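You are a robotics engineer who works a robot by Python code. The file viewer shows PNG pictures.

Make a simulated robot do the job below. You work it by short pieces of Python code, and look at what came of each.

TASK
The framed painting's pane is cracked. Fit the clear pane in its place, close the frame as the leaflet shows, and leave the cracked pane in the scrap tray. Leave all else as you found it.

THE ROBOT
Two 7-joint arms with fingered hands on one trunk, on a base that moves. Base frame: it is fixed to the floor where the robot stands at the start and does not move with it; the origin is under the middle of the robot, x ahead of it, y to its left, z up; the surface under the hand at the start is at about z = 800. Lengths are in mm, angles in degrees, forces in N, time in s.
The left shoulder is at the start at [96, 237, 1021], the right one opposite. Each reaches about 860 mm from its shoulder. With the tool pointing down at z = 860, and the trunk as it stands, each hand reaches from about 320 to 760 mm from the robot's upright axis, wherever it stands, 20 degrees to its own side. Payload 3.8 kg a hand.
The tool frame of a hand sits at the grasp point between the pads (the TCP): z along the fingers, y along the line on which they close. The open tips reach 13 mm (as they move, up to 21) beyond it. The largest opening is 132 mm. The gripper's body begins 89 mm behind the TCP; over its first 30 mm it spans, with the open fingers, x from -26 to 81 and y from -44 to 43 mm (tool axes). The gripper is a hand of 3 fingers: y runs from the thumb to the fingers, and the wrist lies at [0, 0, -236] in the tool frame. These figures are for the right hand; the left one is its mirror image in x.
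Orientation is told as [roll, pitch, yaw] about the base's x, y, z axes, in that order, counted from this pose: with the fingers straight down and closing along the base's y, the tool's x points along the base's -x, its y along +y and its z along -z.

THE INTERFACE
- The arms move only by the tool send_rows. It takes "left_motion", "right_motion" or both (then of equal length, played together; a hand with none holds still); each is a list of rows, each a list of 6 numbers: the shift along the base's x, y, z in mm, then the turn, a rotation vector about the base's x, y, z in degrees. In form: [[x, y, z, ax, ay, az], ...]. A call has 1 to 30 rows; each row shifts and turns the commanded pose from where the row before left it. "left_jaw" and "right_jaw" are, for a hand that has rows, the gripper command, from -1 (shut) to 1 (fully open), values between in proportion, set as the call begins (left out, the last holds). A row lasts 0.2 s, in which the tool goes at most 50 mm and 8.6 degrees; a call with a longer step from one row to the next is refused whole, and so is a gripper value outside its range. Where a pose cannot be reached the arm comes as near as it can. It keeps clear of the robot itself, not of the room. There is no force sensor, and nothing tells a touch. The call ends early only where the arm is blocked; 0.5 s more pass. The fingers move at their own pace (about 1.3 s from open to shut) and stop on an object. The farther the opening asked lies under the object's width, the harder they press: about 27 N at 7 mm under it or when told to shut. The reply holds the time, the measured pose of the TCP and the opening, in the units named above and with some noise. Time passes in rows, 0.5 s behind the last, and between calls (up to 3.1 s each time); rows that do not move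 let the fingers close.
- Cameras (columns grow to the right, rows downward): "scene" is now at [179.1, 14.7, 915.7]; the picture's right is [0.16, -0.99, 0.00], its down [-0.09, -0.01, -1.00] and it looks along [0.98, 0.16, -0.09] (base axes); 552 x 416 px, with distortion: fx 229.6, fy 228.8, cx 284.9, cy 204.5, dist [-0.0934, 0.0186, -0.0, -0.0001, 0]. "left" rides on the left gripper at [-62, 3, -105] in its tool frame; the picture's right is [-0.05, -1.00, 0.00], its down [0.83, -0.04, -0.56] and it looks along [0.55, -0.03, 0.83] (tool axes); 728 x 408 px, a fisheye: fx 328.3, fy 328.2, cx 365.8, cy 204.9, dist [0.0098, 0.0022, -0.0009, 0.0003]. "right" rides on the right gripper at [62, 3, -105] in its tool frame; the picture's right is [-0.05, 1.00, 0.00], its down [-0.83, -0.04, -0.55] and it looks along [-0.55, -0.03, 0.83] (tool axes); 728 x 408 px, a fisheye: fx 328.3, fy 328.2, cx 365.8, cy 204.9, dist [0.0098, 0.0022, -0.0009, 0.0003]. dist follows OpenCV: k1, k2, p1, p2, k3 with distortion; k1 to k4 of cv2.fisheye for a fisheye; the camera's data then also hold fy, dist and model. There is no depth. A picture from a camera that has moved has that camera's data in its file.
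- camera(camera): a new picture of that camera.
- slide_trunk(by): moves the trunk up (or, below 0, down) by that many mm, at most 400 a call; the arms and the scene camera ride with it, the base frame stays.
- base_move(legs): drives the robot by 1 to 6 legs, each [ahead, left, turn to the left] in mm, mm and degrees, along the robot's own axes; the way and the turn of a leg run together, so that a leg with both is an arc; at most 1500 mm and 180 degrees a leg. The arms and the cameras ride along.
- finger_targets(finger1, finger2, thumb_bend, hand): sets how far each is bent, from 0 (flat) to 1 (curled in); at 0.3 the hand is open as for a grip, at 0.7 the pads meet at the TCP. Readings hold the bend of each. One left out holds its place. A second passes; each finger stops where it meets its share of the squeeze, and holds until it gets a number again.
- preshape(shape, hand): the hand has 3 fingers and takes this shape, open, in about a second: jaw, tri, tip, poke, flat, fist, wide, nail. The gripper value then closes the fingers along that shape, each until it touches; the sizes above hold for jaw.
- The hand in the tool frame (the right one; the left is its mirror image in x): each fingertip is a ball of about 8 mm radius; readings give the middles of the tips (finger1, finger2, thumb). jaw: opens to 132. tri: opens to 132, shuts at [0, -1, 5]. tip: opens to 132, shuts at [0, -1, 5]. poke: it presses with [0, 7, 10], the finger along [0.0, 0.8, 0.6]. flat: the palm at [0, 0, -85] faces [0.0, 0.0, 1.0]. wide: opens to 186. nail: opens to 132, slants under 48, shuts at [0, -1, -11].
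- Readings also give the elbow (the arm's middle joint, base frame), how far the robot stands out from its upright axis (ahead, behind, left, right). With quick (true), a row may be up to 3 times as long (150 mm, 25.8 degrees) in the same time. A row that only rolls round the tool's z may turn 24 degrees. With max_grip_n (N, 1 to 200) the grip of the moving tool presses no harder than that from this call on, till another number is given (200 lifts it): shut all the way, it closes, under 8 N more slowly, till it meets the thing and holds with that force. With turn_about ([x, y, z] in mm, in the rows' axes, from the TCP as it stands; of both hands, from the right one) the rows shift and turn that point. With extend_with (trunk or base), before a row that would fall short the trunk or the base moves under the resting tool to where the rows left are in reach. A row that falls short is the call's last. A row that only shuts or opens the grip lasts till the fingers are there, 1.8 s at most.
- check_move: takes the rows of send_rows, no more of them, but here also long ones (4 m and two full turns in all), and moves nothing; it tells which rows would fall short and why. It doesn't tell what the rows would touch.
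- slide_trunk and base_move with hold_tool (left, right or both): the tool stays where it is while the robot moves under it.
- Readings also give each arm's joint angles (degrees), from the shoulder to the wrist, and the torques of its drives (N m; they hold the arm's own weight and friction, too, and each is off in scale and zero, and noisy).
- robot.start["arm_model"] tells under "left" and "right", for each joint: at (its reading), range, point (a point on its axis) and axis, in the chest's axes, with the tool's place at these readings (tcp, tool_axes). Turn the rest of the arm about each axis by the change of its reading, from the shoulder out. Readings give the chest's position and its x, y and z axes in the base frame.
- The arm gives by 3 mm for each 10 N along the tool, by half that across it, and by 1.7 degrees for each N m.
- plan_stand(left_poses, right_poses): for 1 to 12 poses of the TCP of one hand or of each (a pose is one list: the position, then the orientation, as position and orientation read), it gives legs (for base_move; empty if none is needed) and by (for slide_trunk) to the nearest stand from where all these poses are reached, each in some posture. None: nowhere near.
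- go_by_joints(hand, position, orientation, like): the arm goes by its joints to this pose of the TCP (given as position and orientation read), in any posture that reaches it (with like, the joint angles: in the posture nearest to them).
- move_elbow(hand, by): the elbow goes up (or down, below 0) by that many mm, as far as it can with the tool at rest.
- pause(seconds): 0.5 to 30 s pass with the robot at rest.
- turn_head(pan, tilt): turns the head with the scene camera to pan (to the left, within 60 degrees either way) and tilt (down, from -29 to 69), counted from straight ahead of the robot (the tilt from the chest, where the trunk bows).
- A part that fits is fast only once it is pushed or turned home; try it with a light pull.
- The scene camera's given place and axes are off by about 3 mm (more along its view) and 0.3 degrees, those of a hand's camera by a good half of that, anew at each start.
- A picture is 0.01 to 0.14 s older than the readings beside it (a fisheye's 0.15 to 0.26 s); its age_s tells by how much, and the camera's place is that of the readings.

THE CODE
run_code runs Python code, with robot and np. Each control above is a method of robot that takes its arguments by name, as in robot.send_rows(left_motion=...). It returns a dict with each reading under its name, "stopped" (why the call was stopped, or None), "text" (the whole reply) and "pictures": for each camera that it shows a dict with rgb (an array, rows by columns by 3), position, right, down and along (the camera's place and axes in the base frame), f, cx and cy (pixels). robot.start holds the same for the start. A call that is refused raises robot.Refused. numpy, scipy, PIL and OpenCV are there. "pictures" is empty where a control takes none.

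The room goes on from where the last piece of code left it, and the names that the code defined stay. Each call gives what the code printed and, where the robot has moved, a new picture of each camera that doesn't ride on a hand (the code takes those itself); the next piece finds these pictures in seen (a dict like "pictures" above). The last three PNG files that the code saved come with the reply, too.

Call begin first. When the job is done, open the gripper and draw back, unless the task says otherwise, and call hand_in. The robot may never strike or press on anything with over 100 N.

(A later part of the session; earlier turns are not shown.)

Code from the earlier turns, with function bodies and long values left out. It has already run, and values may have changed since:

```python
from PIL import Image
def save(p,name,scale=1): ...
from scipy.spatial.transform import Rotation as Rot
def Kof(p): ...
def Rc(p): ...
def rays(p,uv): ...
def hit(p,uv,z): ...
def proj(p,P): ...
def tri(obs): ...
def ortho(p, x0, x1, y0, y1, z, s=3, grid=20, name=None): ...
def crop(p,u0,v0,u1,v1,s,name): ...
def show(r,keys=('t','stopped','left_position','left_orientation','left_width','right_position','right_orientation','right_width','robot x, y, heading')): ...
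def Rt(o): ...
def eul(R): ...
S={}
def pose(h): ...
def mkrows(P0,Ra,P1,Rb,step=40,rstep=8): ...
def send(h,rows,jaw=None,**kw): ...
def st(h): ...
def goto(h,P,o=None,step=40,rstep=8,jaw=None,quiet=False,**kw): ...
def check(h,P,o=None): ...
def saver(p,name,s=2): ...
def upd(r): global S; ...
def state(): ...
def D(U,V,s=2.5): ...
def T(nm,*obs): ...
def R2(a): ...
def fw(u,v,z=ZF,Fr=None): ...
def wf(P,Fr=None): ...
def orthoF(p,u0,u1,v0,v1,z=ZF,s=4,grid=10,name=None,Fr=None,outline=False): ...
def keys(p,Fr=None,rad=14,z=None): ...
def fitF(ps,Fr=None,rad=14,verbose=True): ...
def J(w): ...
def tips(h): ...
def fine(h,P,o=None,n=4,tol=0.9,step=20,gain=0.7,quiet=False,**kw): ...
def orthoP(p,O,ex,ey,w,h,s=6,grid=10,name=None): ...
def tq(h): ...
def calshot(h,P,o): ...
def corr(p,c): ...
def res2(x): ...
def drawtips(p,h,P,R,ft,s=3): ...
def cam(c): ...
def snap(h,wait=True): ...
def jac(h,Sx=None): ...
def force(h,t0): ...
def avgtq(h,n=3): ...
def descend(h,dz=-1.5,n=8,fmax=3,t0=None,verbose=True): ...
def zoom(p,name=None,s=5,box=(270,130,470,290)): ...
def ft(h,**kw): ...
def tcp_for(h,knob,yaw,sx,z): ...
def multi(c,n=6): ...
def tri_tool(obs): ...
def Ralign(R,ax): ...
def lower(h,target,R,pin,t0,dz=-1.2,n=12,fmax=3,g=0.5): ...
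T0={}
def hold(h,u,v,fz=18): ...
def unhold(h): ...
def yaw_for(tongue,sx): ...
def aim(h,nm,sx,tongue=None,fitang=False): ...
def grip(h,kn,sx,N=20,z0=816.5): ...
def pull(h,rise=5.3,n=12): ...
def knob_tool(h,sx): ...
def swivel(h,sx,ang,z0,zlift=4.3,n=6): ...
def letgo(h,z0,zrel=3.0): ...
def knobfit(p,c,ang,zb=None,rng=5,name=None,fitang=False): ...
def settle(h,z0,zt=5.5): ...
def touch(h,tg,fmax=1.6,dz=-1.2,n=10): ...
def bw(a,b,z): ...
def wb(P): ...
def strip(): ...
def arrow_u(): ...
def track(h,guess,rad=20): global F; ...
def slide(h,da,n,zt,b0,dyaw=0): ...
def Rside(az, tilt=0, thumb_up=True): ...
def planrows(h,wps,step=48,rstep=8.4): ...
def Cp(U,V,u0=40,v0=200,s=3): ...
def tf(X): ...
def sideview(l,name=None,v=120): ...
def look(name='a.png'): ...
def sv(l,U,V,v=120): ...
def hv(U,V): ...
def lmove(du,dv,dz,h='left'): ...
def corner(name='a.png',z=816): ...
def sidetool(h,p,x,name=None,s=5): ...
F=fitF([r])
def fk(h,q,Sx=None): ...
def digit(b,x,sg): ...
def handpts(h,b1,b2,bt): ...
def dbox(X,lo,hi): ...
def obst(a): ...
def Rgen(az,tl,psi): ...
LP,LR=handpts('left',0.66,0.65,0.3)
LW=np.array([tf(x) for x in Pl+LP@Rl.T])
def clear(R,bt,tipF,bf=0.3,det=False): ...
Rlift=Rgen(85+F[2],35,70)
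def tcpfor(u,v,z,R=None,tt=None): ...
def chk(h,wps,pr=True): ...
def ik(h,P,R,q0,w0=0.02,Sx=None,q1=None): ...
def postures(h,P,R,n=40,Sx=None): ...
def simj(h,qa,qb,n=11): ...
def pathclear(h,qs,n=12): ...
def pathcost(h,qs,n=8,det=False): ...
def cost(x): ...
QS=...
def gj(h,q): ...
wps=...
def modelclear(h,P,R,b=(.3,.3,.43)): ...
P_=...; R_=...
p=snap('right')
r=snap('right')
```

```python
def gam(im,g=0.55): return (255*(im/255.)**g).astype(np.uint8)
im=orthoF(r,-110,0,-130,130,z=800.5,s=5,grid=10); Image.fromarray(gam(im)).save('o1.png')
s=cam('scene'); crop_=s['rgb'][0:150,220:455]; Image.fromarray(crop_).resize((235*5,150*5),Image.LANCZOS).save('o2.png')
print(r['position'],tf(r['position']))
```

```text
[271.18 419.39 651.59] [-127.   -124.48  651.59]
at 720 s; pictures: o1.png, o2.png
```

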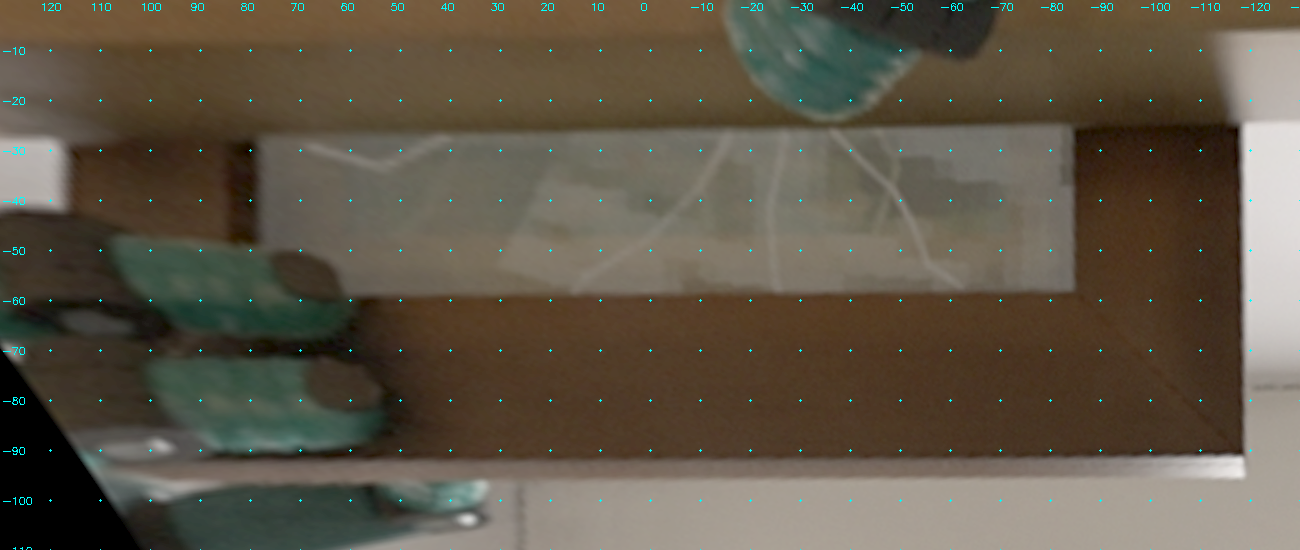

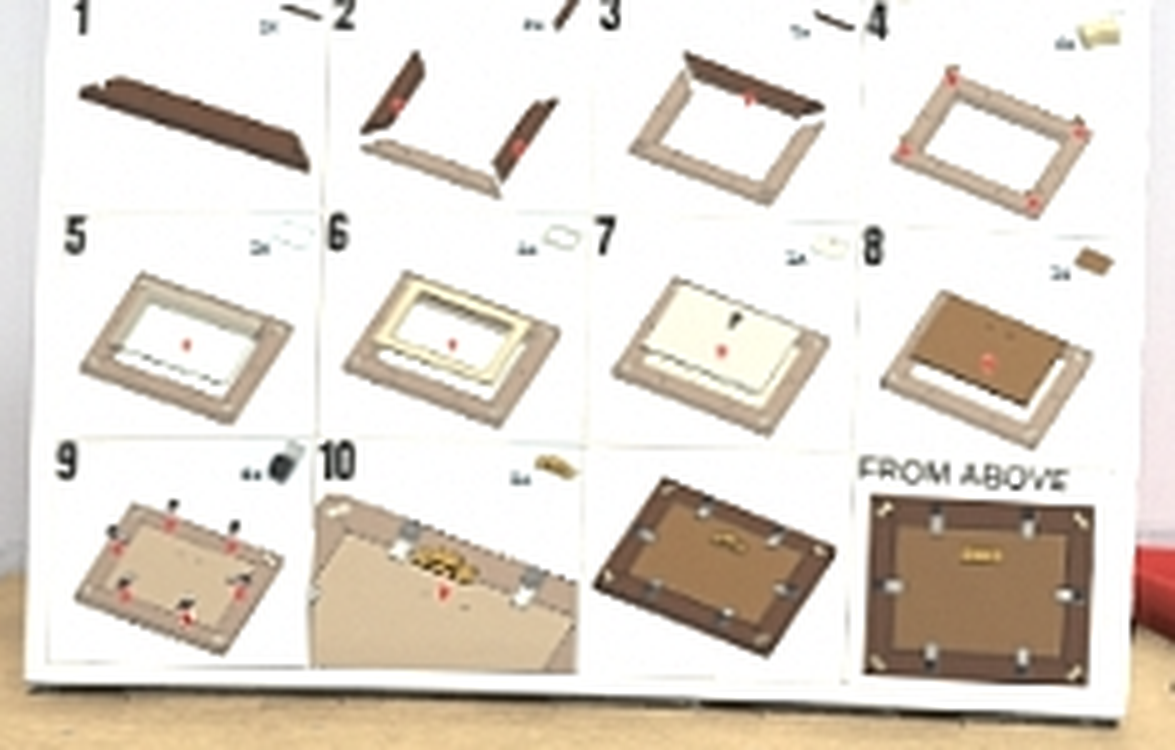

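```python
JAWJ={132:[[31,-97],[61.7,-47],[69,-15],[74.5,4.5]],82:[[31,-97],[60.5,-49.5],[51.5,-20.5],[49.6,4.5]],13:[[31,-97],[41,-41],[27.5,-12],[15.5,5]]}
def digitJ(Jn,x,sg):
    Jn=np.array(Jn,float);pts=[];rad=[]
    for i,(r0,r1) in enumerate([(11,10),(10,9.5),(9.5,8)]):
        for t in np.linspace(0,1,7):
            p=Jn[i]*(1-t)+Jn[i+1]*t; pts.append([x,sg*p[0],p[1]]); rad.append(r0*(1-t)+r1*t)
    return np.array(pts),np.array(rad)
def handJ(h,w):
    sx=1 if h=='right' else -1
    ps=[digitJ(JAWJ[w],0,-1),digitJ(JAWJ[w],12*sx,1),digitJ(JAWJ[w],-12*sx,1)]
    P0_,R0_=handpts(h,.3,.3,.3)
    return np.vstack([p for p,_ in ps]+[P0_[63:]]),np.concatenate([r for _,r in ps]+[R0_[63:]])
HP82,HR82=handJ('right',82)
def clear2(R,tipF):
    X=(HP82-HP82[20])@R.T+tipF
    return min((dbox(X,*b)-HR82).min() for k,b in obst(27).items())
for az in (68,72,76,80,85):
    R=Rgen(az,35,70); us=np.arange(-58,-28,.5); rg_=[]
    for z in (785,797,808,818,824):
        ok=[u for u in us if clear2(R,np.array([u,-5,z]))>0]; rg_.append((float(min(ok)),float(max(ok))) if ok else None)
    print(az,rg_)
```

```text
68 [(-58.0, -35.5), (-52.0, -35.5), (-46.5, -33.5), (-43.5, -31.0), (-43.5, -31.0)]
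72 [(-58.0, -35.5), (-52.0, -35.5), (-47.5, -34.0), (-45.0, -34.0), (-45.5, -34.0)]
76 [(-58.0, -35.5), (-52.0, -35.5), (-48.5, -37.0), (-46.5, -37.0), (-47.0, -37.0)]
80 [(-58.0, -35.5), (-52.0, -37.0), (-49.5, -40.0), (-48.0, -40.0), (-48.5, -40.0)]
85 [(-58.0, -36.5), (-52.0, -40.0), (-50.5, -43.5), (-50.0, -44.0), (-50.5, -44.0)]
at 720 s; pictures: none, as the robot has not moved
```

```python
send('right',[[0]*6]*5,jaw=J(108)); print(S['right_fingertips'],S['right_bend'],S['right_width'])
p=snap('right'); im=sidetool('right',p,10,None,s=5); Image.fromarray(gam(im)).save('f.png')
```

```text
[[11.8, 61.2, 4.5], [-11.8, 60.5, 4.7], [1.0, -63.0, 3.4]] [0.38, 0.38, 0.38] 107.0
at 722 s; pictures: scene, f.png
```

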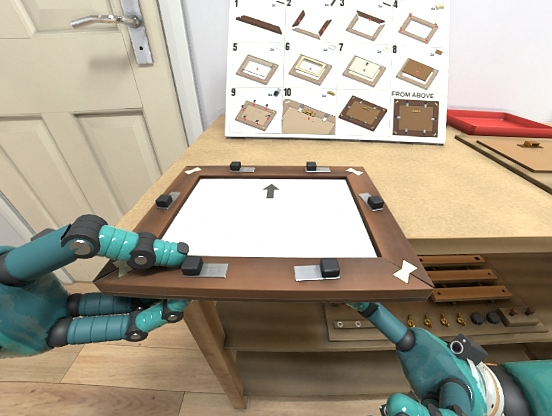

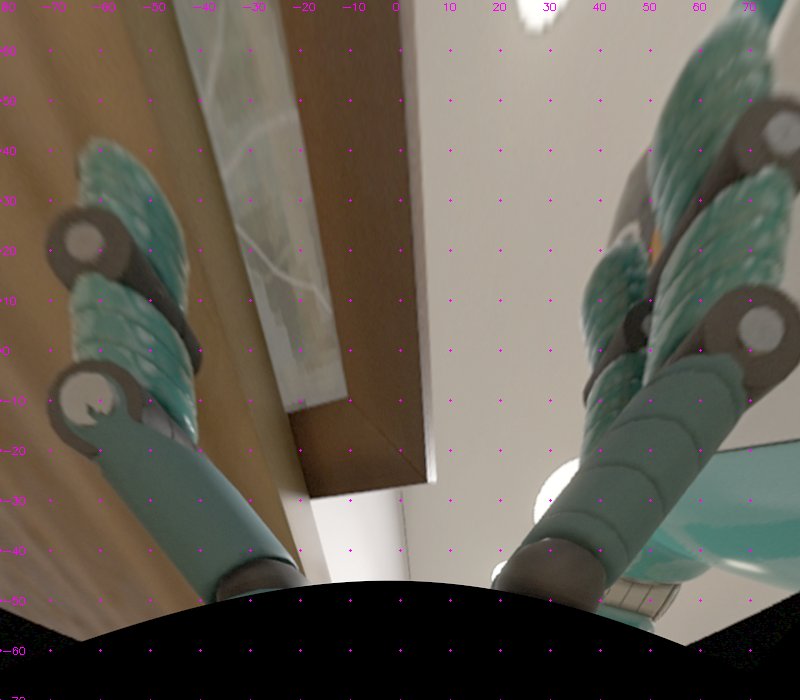

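```python
l0=snap('left')
ft('left',thumb_bend=0.55)
l1=snap('left'); s=cam('scene')
print([tf(t).round(1) for t in tips('left')])
Image.fromarray(np.hstack([zoom(l0,None,4,(290,70,450,300)),zoom(l1,None,4,(290,70,450,300))])).save('l.png')
Image.fromarray(s['rgb'][200:340,60:260]).resize((1200,840),Image.LANCZOS).save('s.png')
```

```text
{'thumb_bend': 0.55} [[-12.2, 15.8, 4.8], [12.6, 16.7, 4.6], [-0.8, -29.1, 4.7]] [0.65, 0.64, 0.58] 31.8 fingers
[array([-60.2,  67.9, 794.5]), array([-83.7,  59.8, 793.6]), array([-70.9,  64.1, 839.4])]
at 725 s; pictures: scene, l.png, s.png
```

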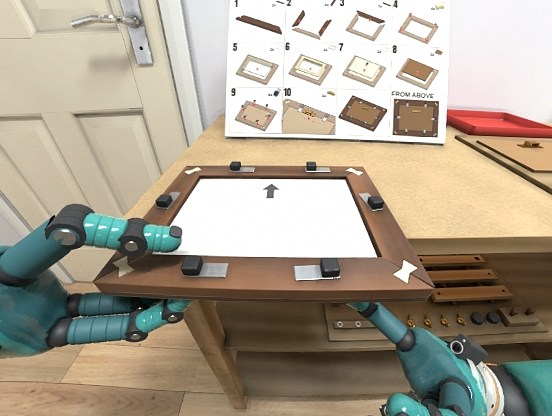

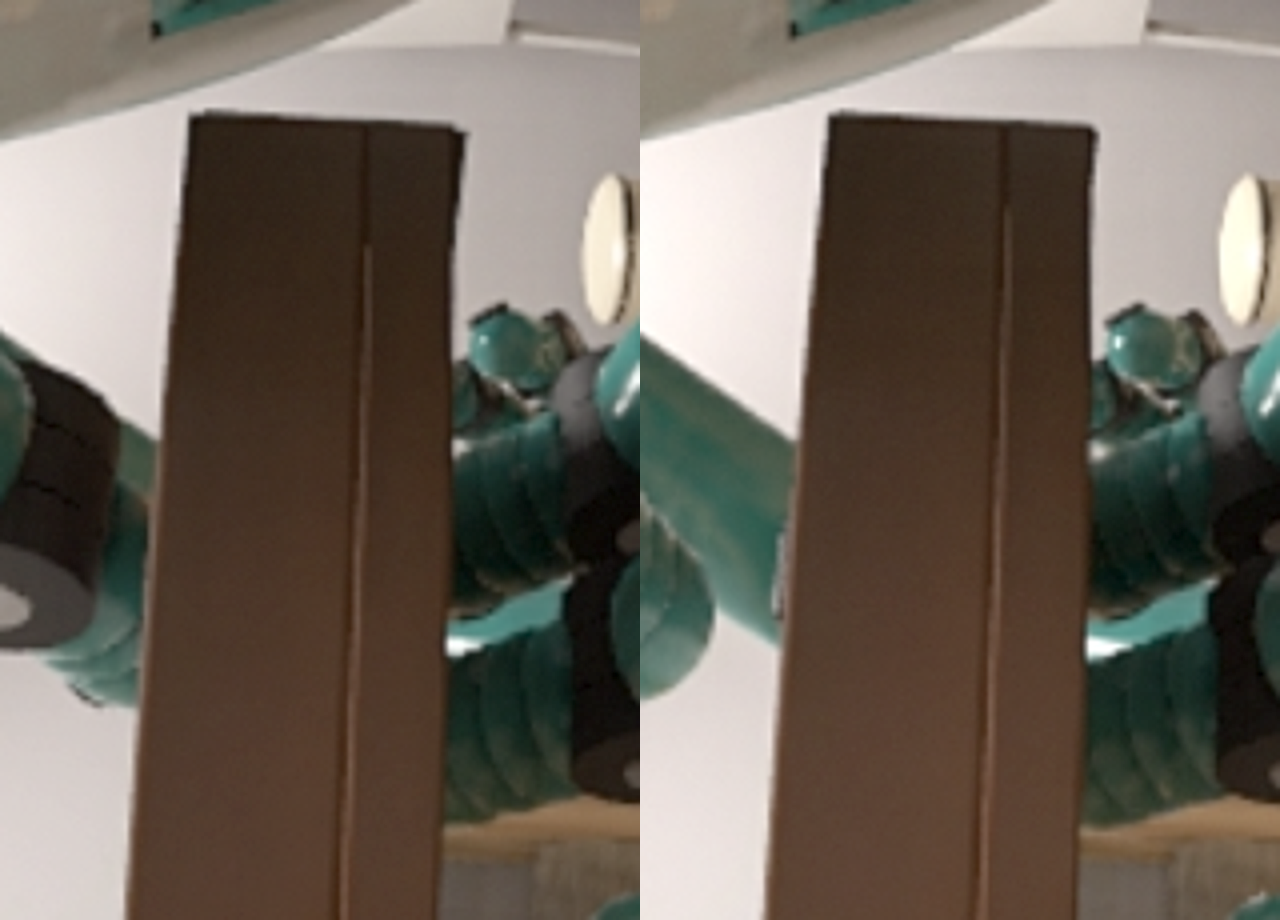

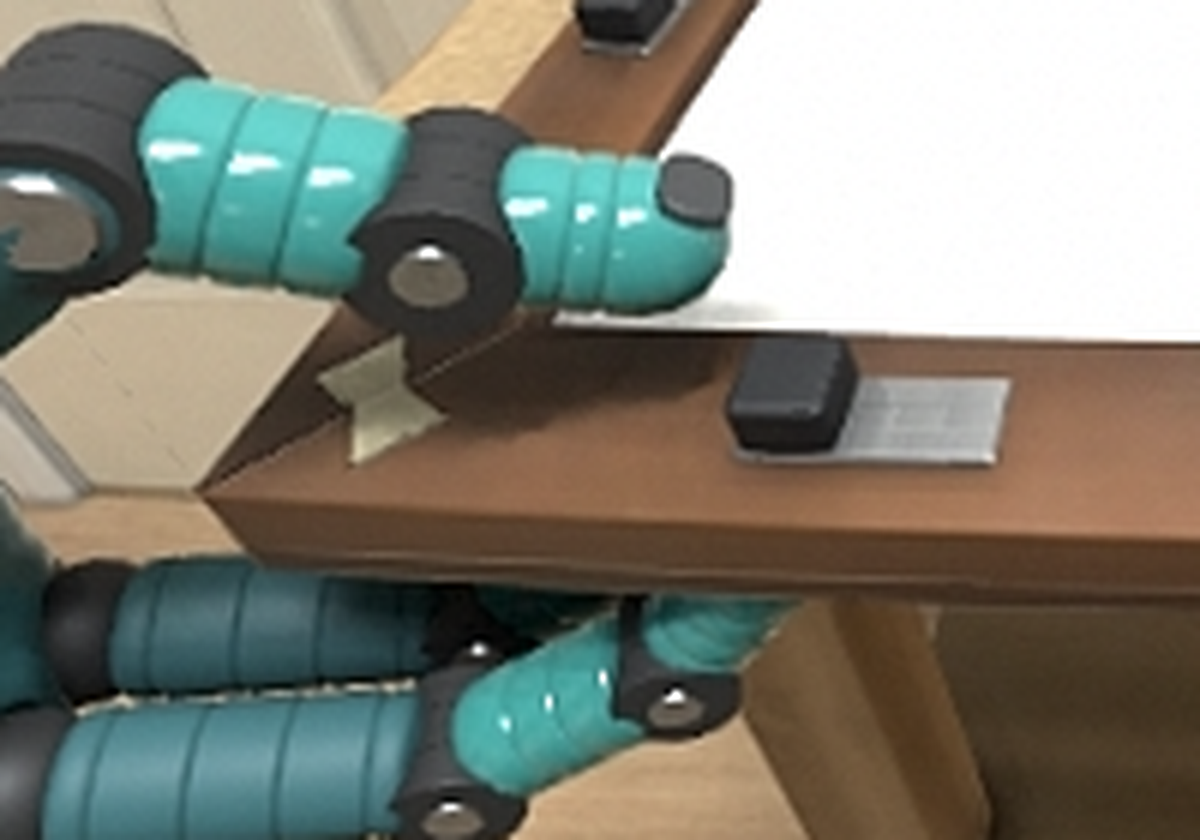

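```python
ft('left',thumb_bend=0.42); ft('left',thumb_bend=0.42)
print([tf(t).round(1) for t in tips('left')])
Rlift=Rgen(88+F[2],35,70); tipT=np.array([0.5,-63,3.6])
chk('right',[(tcpfor(-42,-10,765),Rlift),(tcpfor(-38,-5,785),Rlift),(tcpfor(-48,-5,822),Rlift)])
goto('right',tcpfor(-42,-10,765),Rlift,step=20); fine('right',tcpfor(-39,-5,784),Rlift,step=8)
print([tf(t).round(1) for t in tips('right')])
r=snap('right'); Image.fromarray(zoom(r,None,4,(300,100,560,330))).save('r.png')
l=cam('left'); saver(l,'l.png',1.5)
```

```text
{'thumb_bend': 0.42} [[-12.2, 15.8, 4.8], [12.6, 16.7, 4.6], [0.1, -54.6, 4.1]] [0.65, 0.64, 0.45] 55.9 fingers
{'thumb_bend': 0.42} [[-12.2, 15.8, 4.8], [12.6, 16.7, 4.6], [0.0, -56.3, 4.9]] [0.65, 0.64, 0.45] 58.5 fingers
[array([-60.2,  67.9, 794.5]), array([-83.7,  59.8, 793.6]), array([-71.5,  63.5, 866.6])]
3 every row is in reach
right 727.6 [304.5, 518.6, 780.7] [153.6, -50.4, -63.3] w 107.0 q [45.5, 42.4, -84.7, 87.9, 23.3, 73.5, -62.9] elb [215.0, 118.3, 849.1]
right 728.7 [307.4, 522.6, 800.4] [153.9, -50.0, -64.1] w 107.0 q [45.5, 43.8, -83.4, 92.3, 24.0, 70.6, -63.5] elb [213.4, 113.3, 854.3]
[array([-160.1,  -18.5,  811.3]), array([-151.8,  -31.3,  829.3]), array([-39.3,  -5.5, 783.8])]
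at 729 s; pictures: scene, r.png, l.png
```

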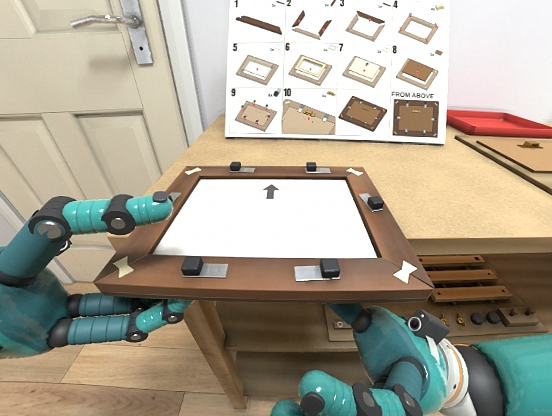

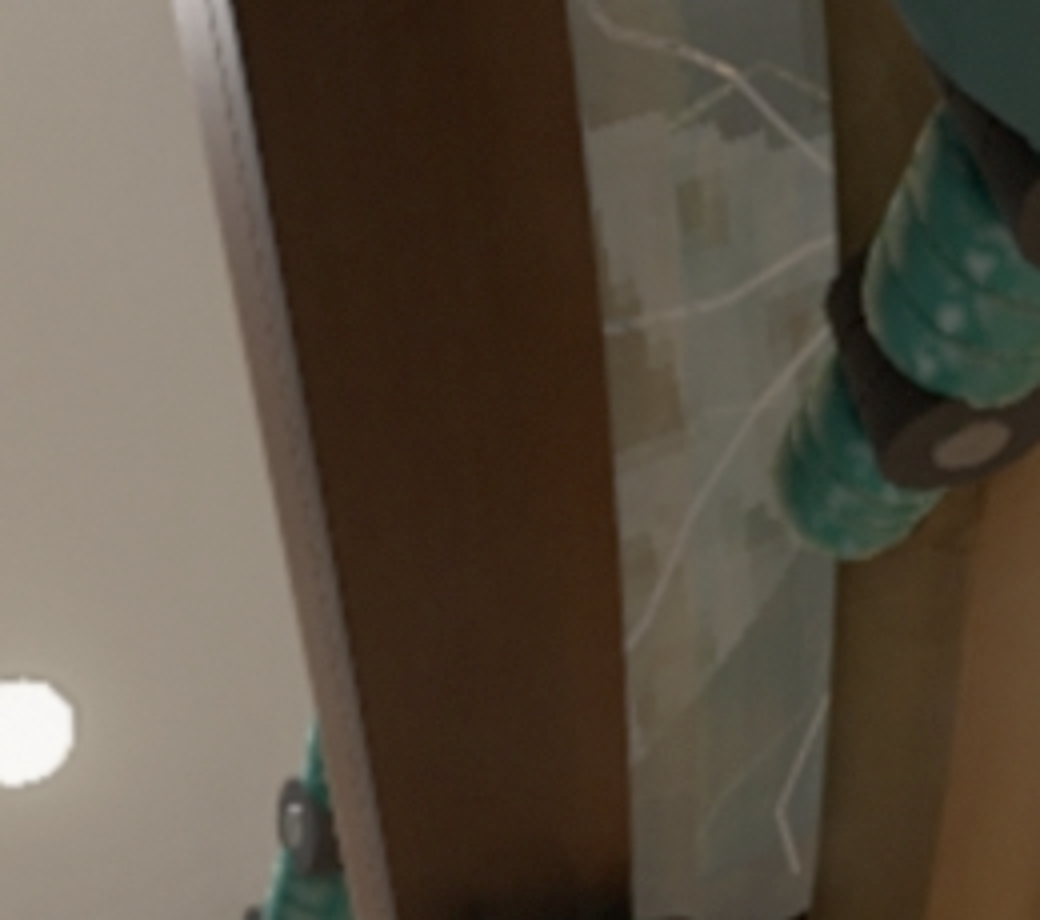

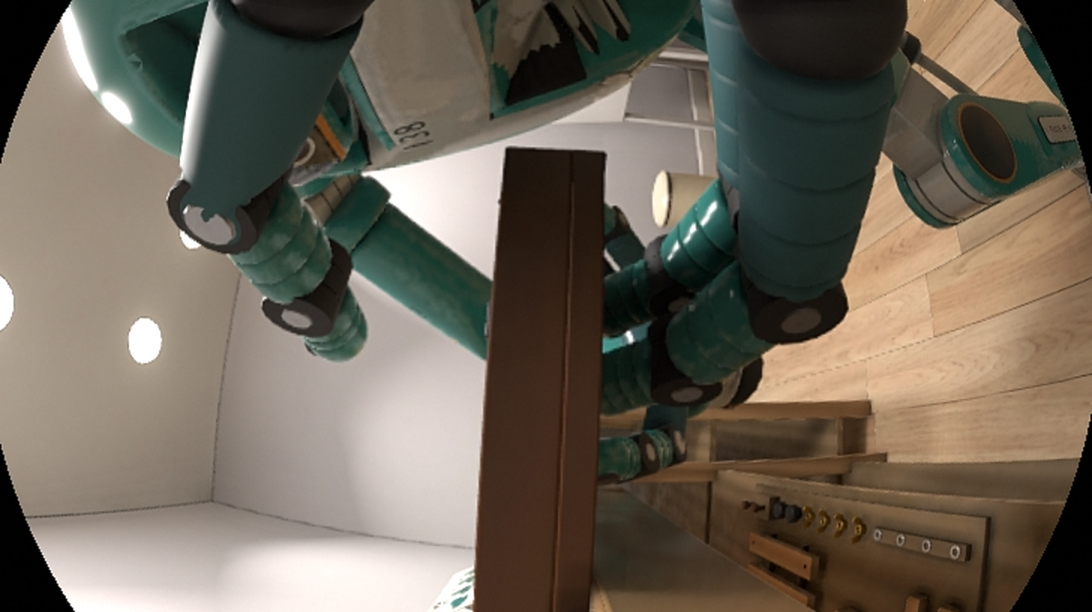

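```python
def thumbF(): return tf(tips('right')[2])
def tmove(u,v,z,step=2.0):
    P0=pose('right')[0]; t0=thumbF(); d=fw(u,v,z)-fw(*t0)
    n=max(1,int(np.ceil(np.linalg.norm(d)/step)))
    send('right',[list(np.r_[d/n,0,0,0])]*n+[[0]*6]); print('thumb',thumbF().round(1),'f',force('right',T0['right']).round(1))
def look3():
    state(); s=multi('scene',2); l=cam('left'); r=cam('right')
    a=np.array(Image.fromarray(s['rgb'][150:320,80:450]).resize((1480,680),Image.BICUBIC))
    b=zoom(l,None,3,(200,80,480,400)); c=zoom(r,None,3,(300,40,513,360)); 
    bc=np.hstack([b,c]); bc=np.pad(bc,((0,0),(0,1480-bc.shape[1]),(0,0)))
    Image.fromarray(np.vstack([a,bc])).save('a.png'); return s,l,r
T0['right']=avgtq('right',2); T0['left']=avgtq('left',2)
tmove(-38.5,-5,795); tmove(-38,-5,803); 
look3();
```

```text
thumb [-38.   -4.7 795. ] f [-0.1  0.4  0.3]
thumb [-38.9  -5.  802.2] f [ 0.   0.6 -0.5]
at 734 s; pictures: scene, a.png
```

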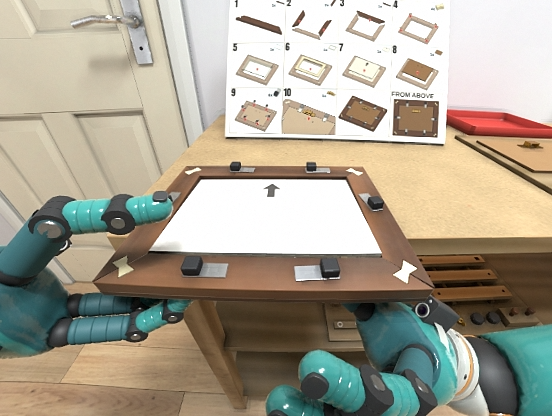

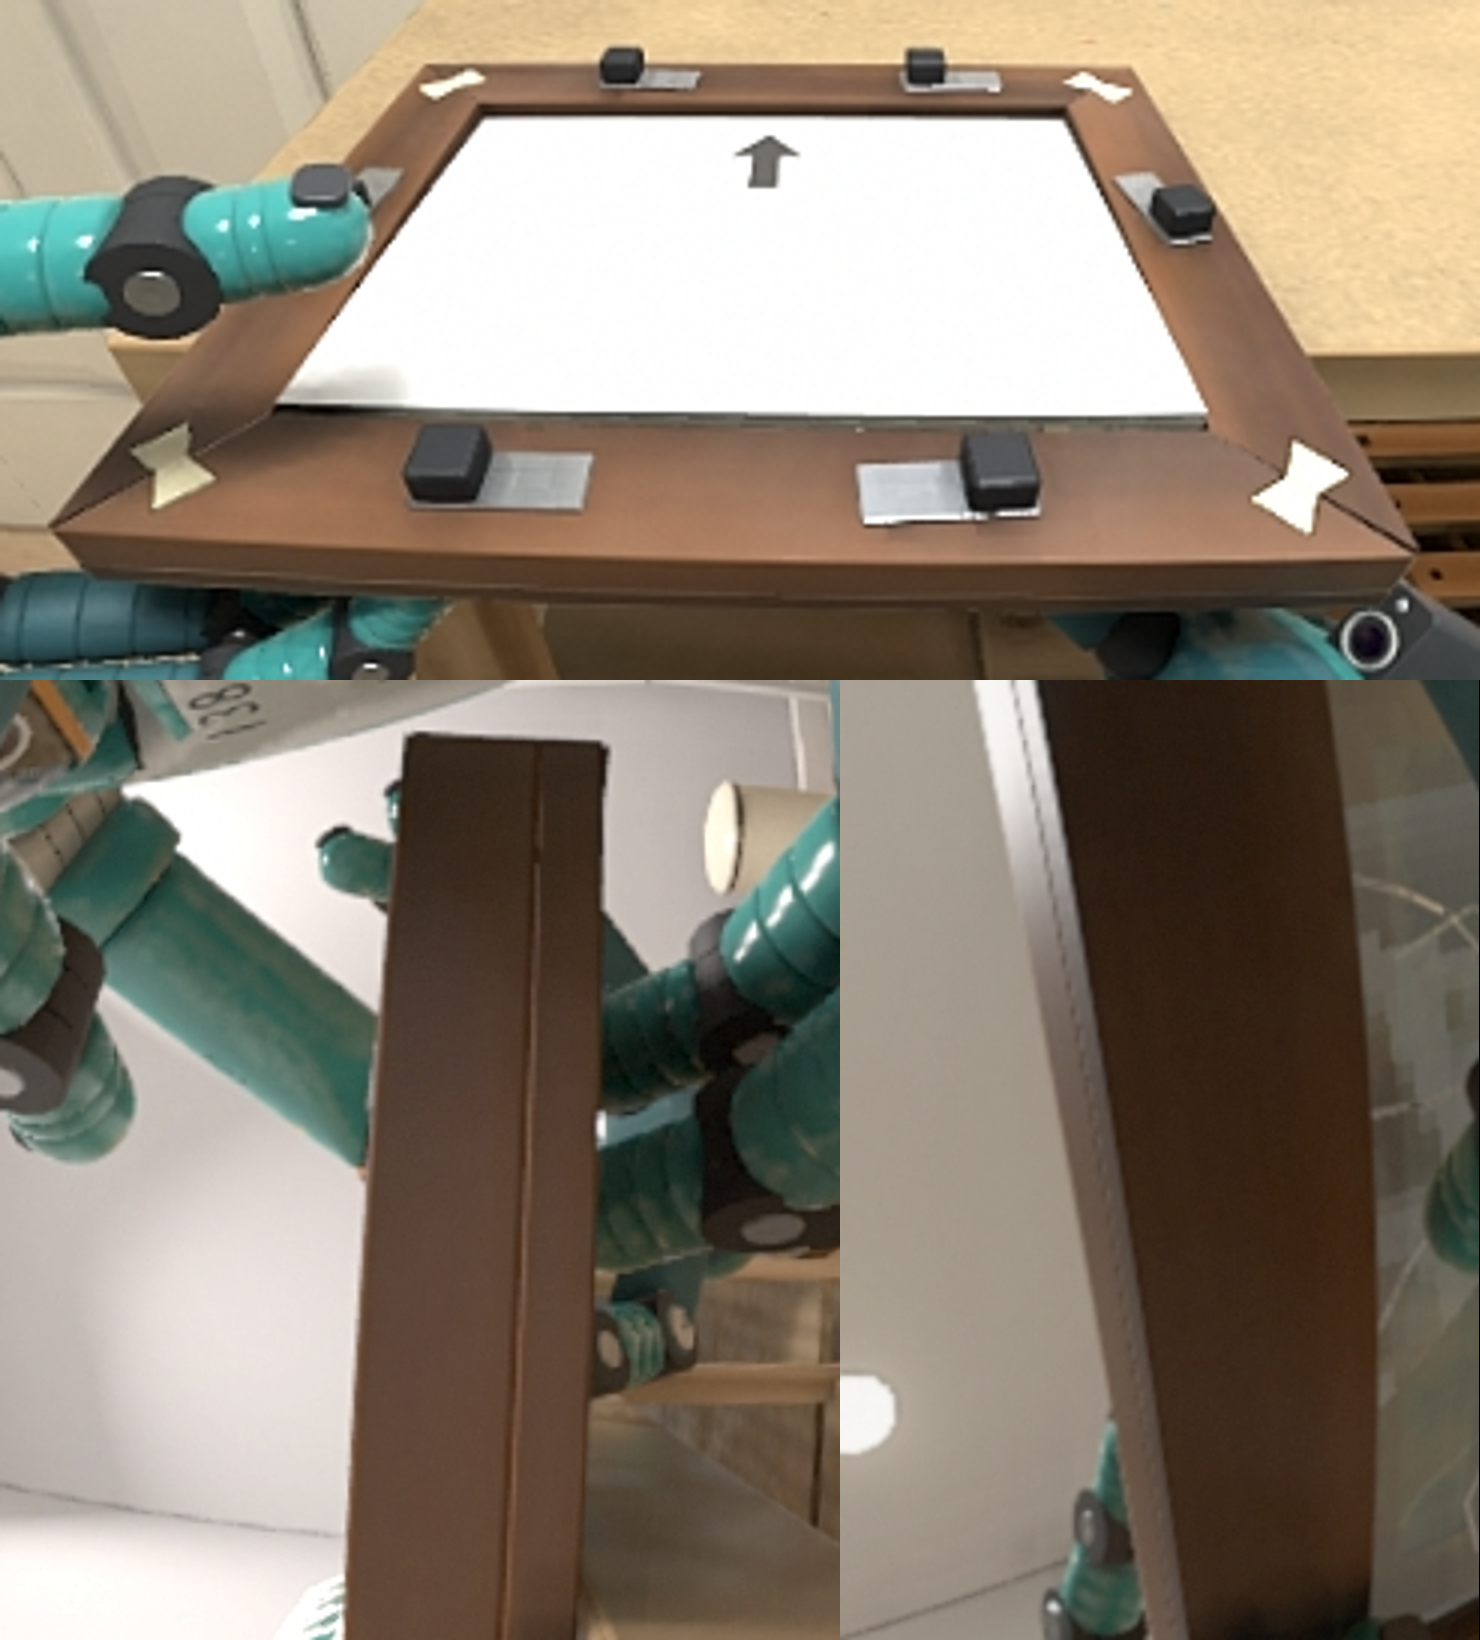

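```python
JAWJ[108]=[[31,-97],[62.5,-49.5],[63.3,-18.5],[63,3.6]]
HP108,HR108=handJ('right',108)
for u,z in ((-39,810),(-39,818),(-49,818),(-49,824)):
    X=(HP108-HP108[20])@Rgen(88,35,70).T+[u,-5,z]
    print(u,z,{k:round(float((dbox(X,*b)-HR108).min()),1) for k,b in obst(26.5).items()})
tmove(-38.5,-5,810); tmove(-38.5,-5,818)
s,l,r=look3();
```

```text
-39 810 {'near': 10.9, 'near2': 11.7, 'right': 11.7, 'left': 81.5, 'knobs': 27.5, 'bench': 3.3, 'under': 29.8}
-39 818 {'near': 4.0, 'near2': 4.0, 'right': 4.0, 'left': 81.5, 'knobs': 26.4, 'bench': 3.7, 'under': 31.5}
-49 818 {'near': 0.0, 'near2': 6.0, 'right': 7.4, 'left': 81.5, 'knobs': 16.5, 'bench': 13.6, 'under': 41.1}
-49 824 {'near': -0.7, 'near2': 1.4, 'right': 1.4, 'left': 81.8, 'knobs': 15.6, 'bench': 14.0, 'under': 42.9}
thumb [-39.5  -3.3 808.8] f [-0.4  0.  -0.7]
thumb [-38.4  -6.4 818.8] f [-0.5  1.5 -0.4]
at 737 s; pictures: scene, a.png
```

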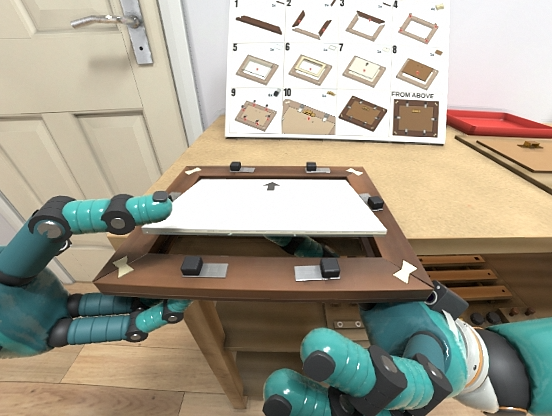

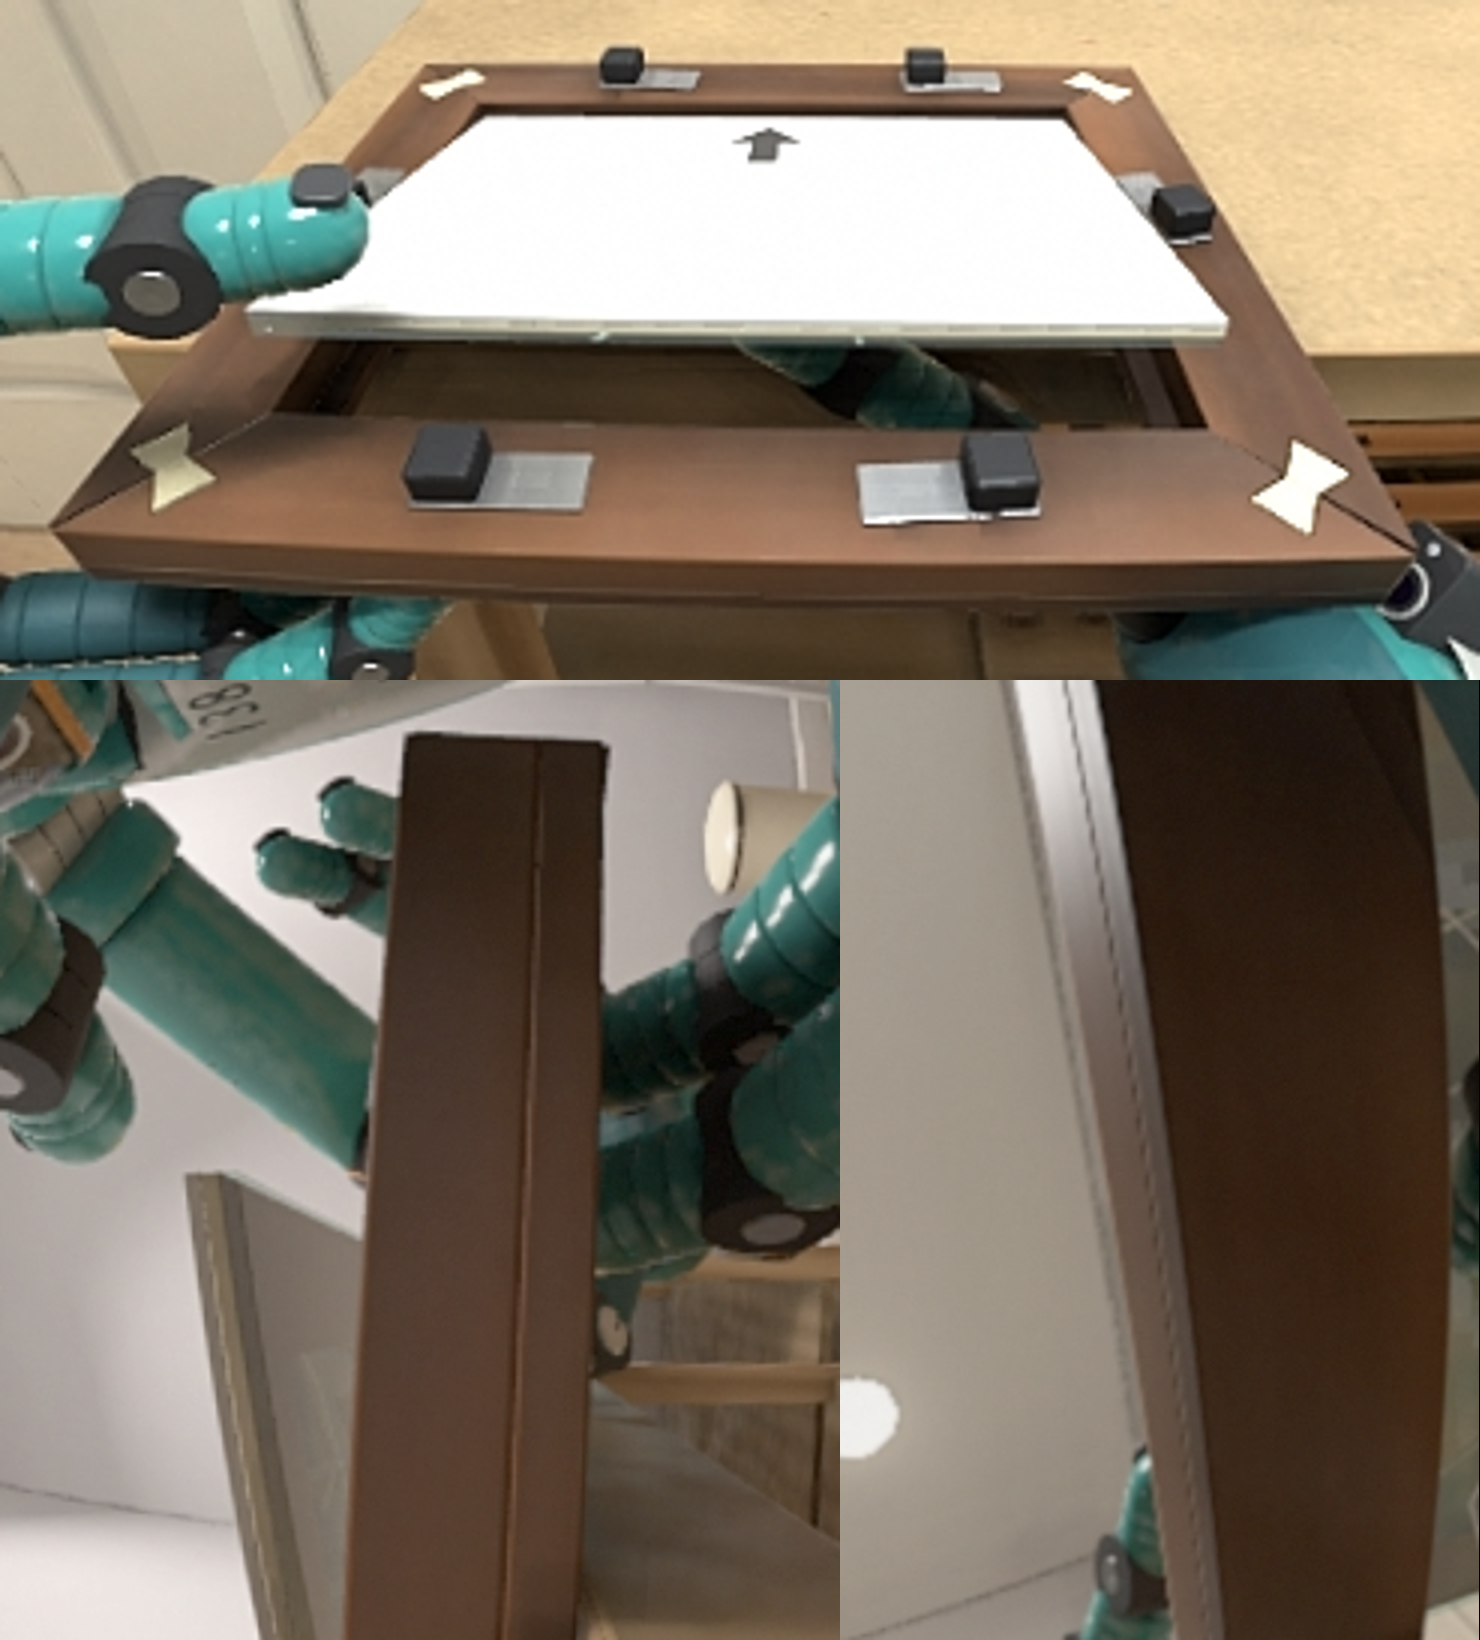

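```python
def sideF(p,v=89,u0=-55,z0=828,w=110,h=50,s=12):
    ex=np.r_[R2(F[2])@[1,0],0]
    im=orthoP(p,fw(u0,v,z0),ex,[0,0,1],w,h,s,5); return im
l_a=l
tmove(-43,-5,818,step=1); tmove(-47.5,-5,818,step=1)
s,l,r=look3()
Image.fromarray(np.vstack([sideF(l_a),sideF(l)])).save('b.png')
```

```text
thumb [-42.9  -5.2 817.9] f [ 0.4  0.9 -0.7]
thumb [-46.6  -4.2 818.1] f [ 0.3  0.5 -0.9]
at 741 s; pictures: scene, a.png, b.png
```

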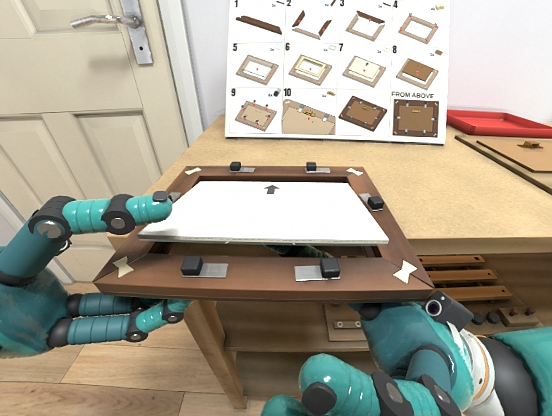

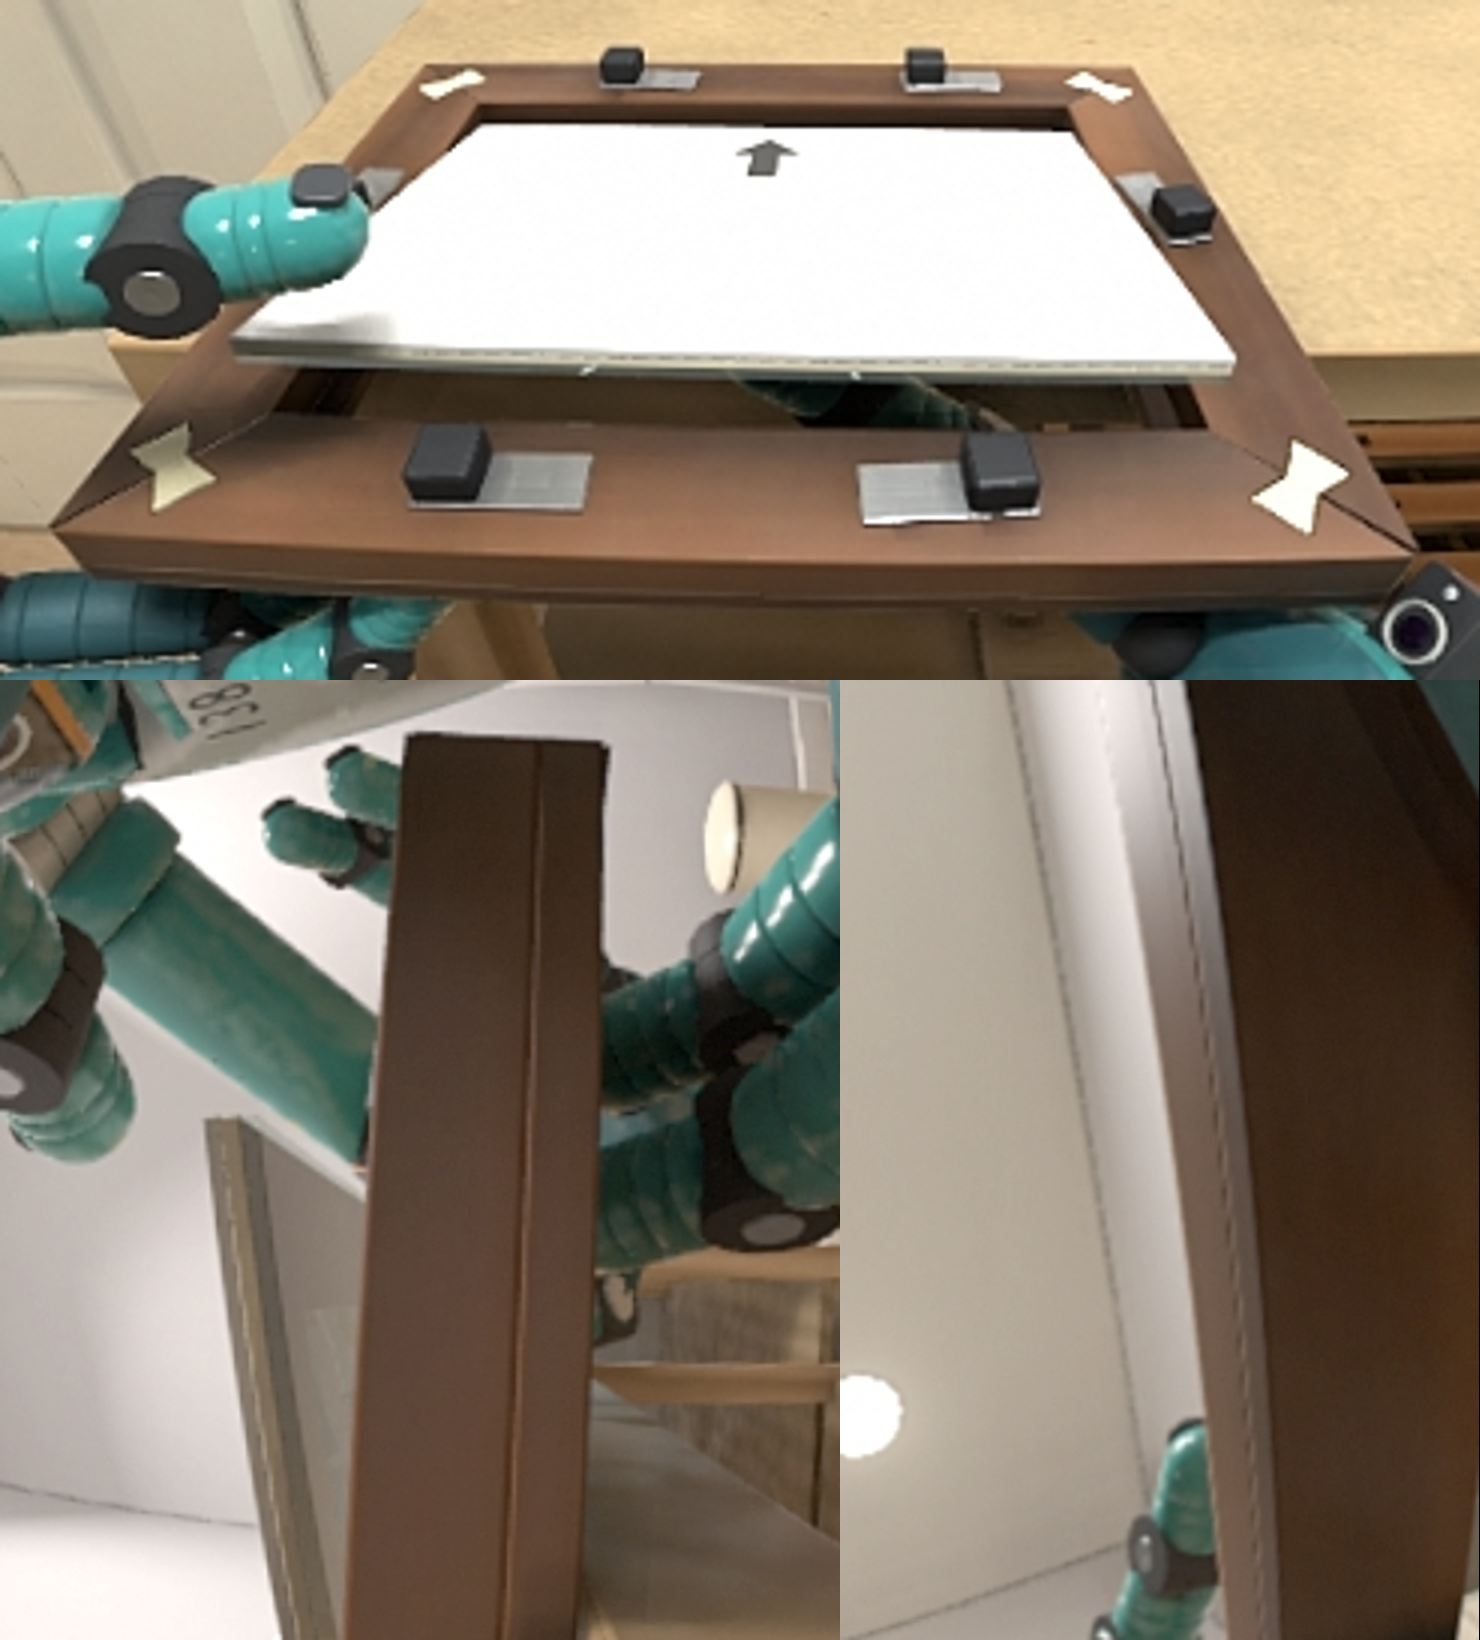

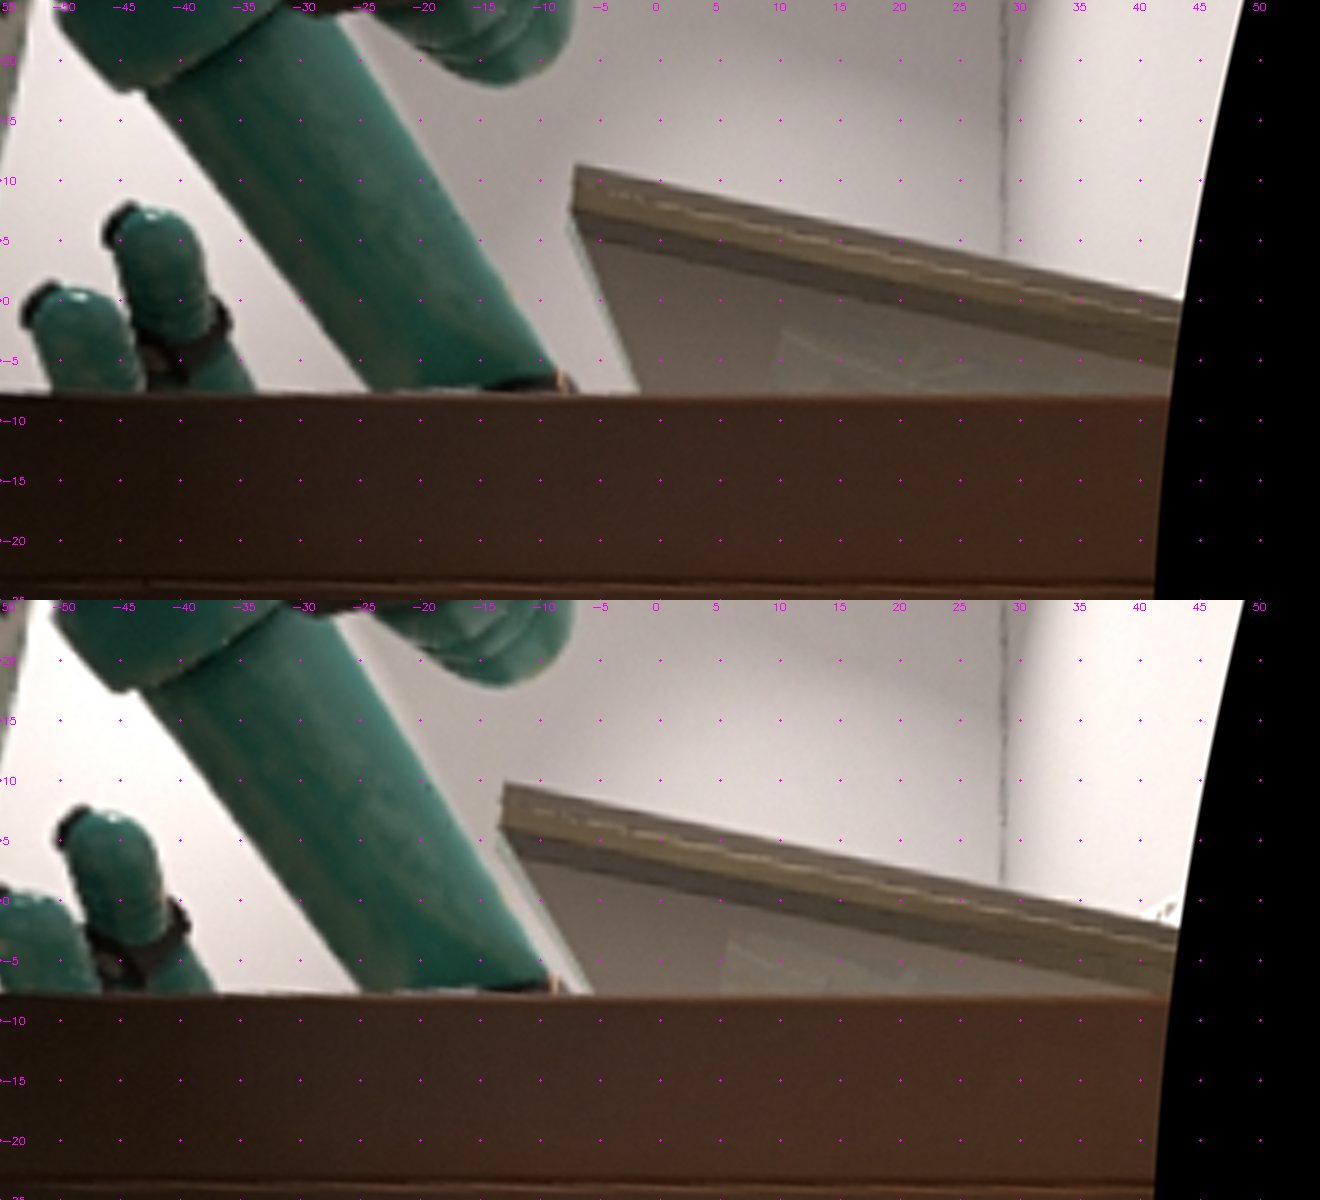

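```python
tmove(-46.5,-4,810,step=1.5); tmove(-46.5,-4,803,step=1.0)
s,l,r=look3()
Image.fromarray(sideF(l)).save('b.png')
```

```text
thumb [-47.4  -2.9 811.6] f [ 0.3  0.3 -0.6]
thumb [-46.7  -3.7 800.8] f [0.3 0.6 0.3]
at 745 s; pictures: scene, a.png, b.png
```

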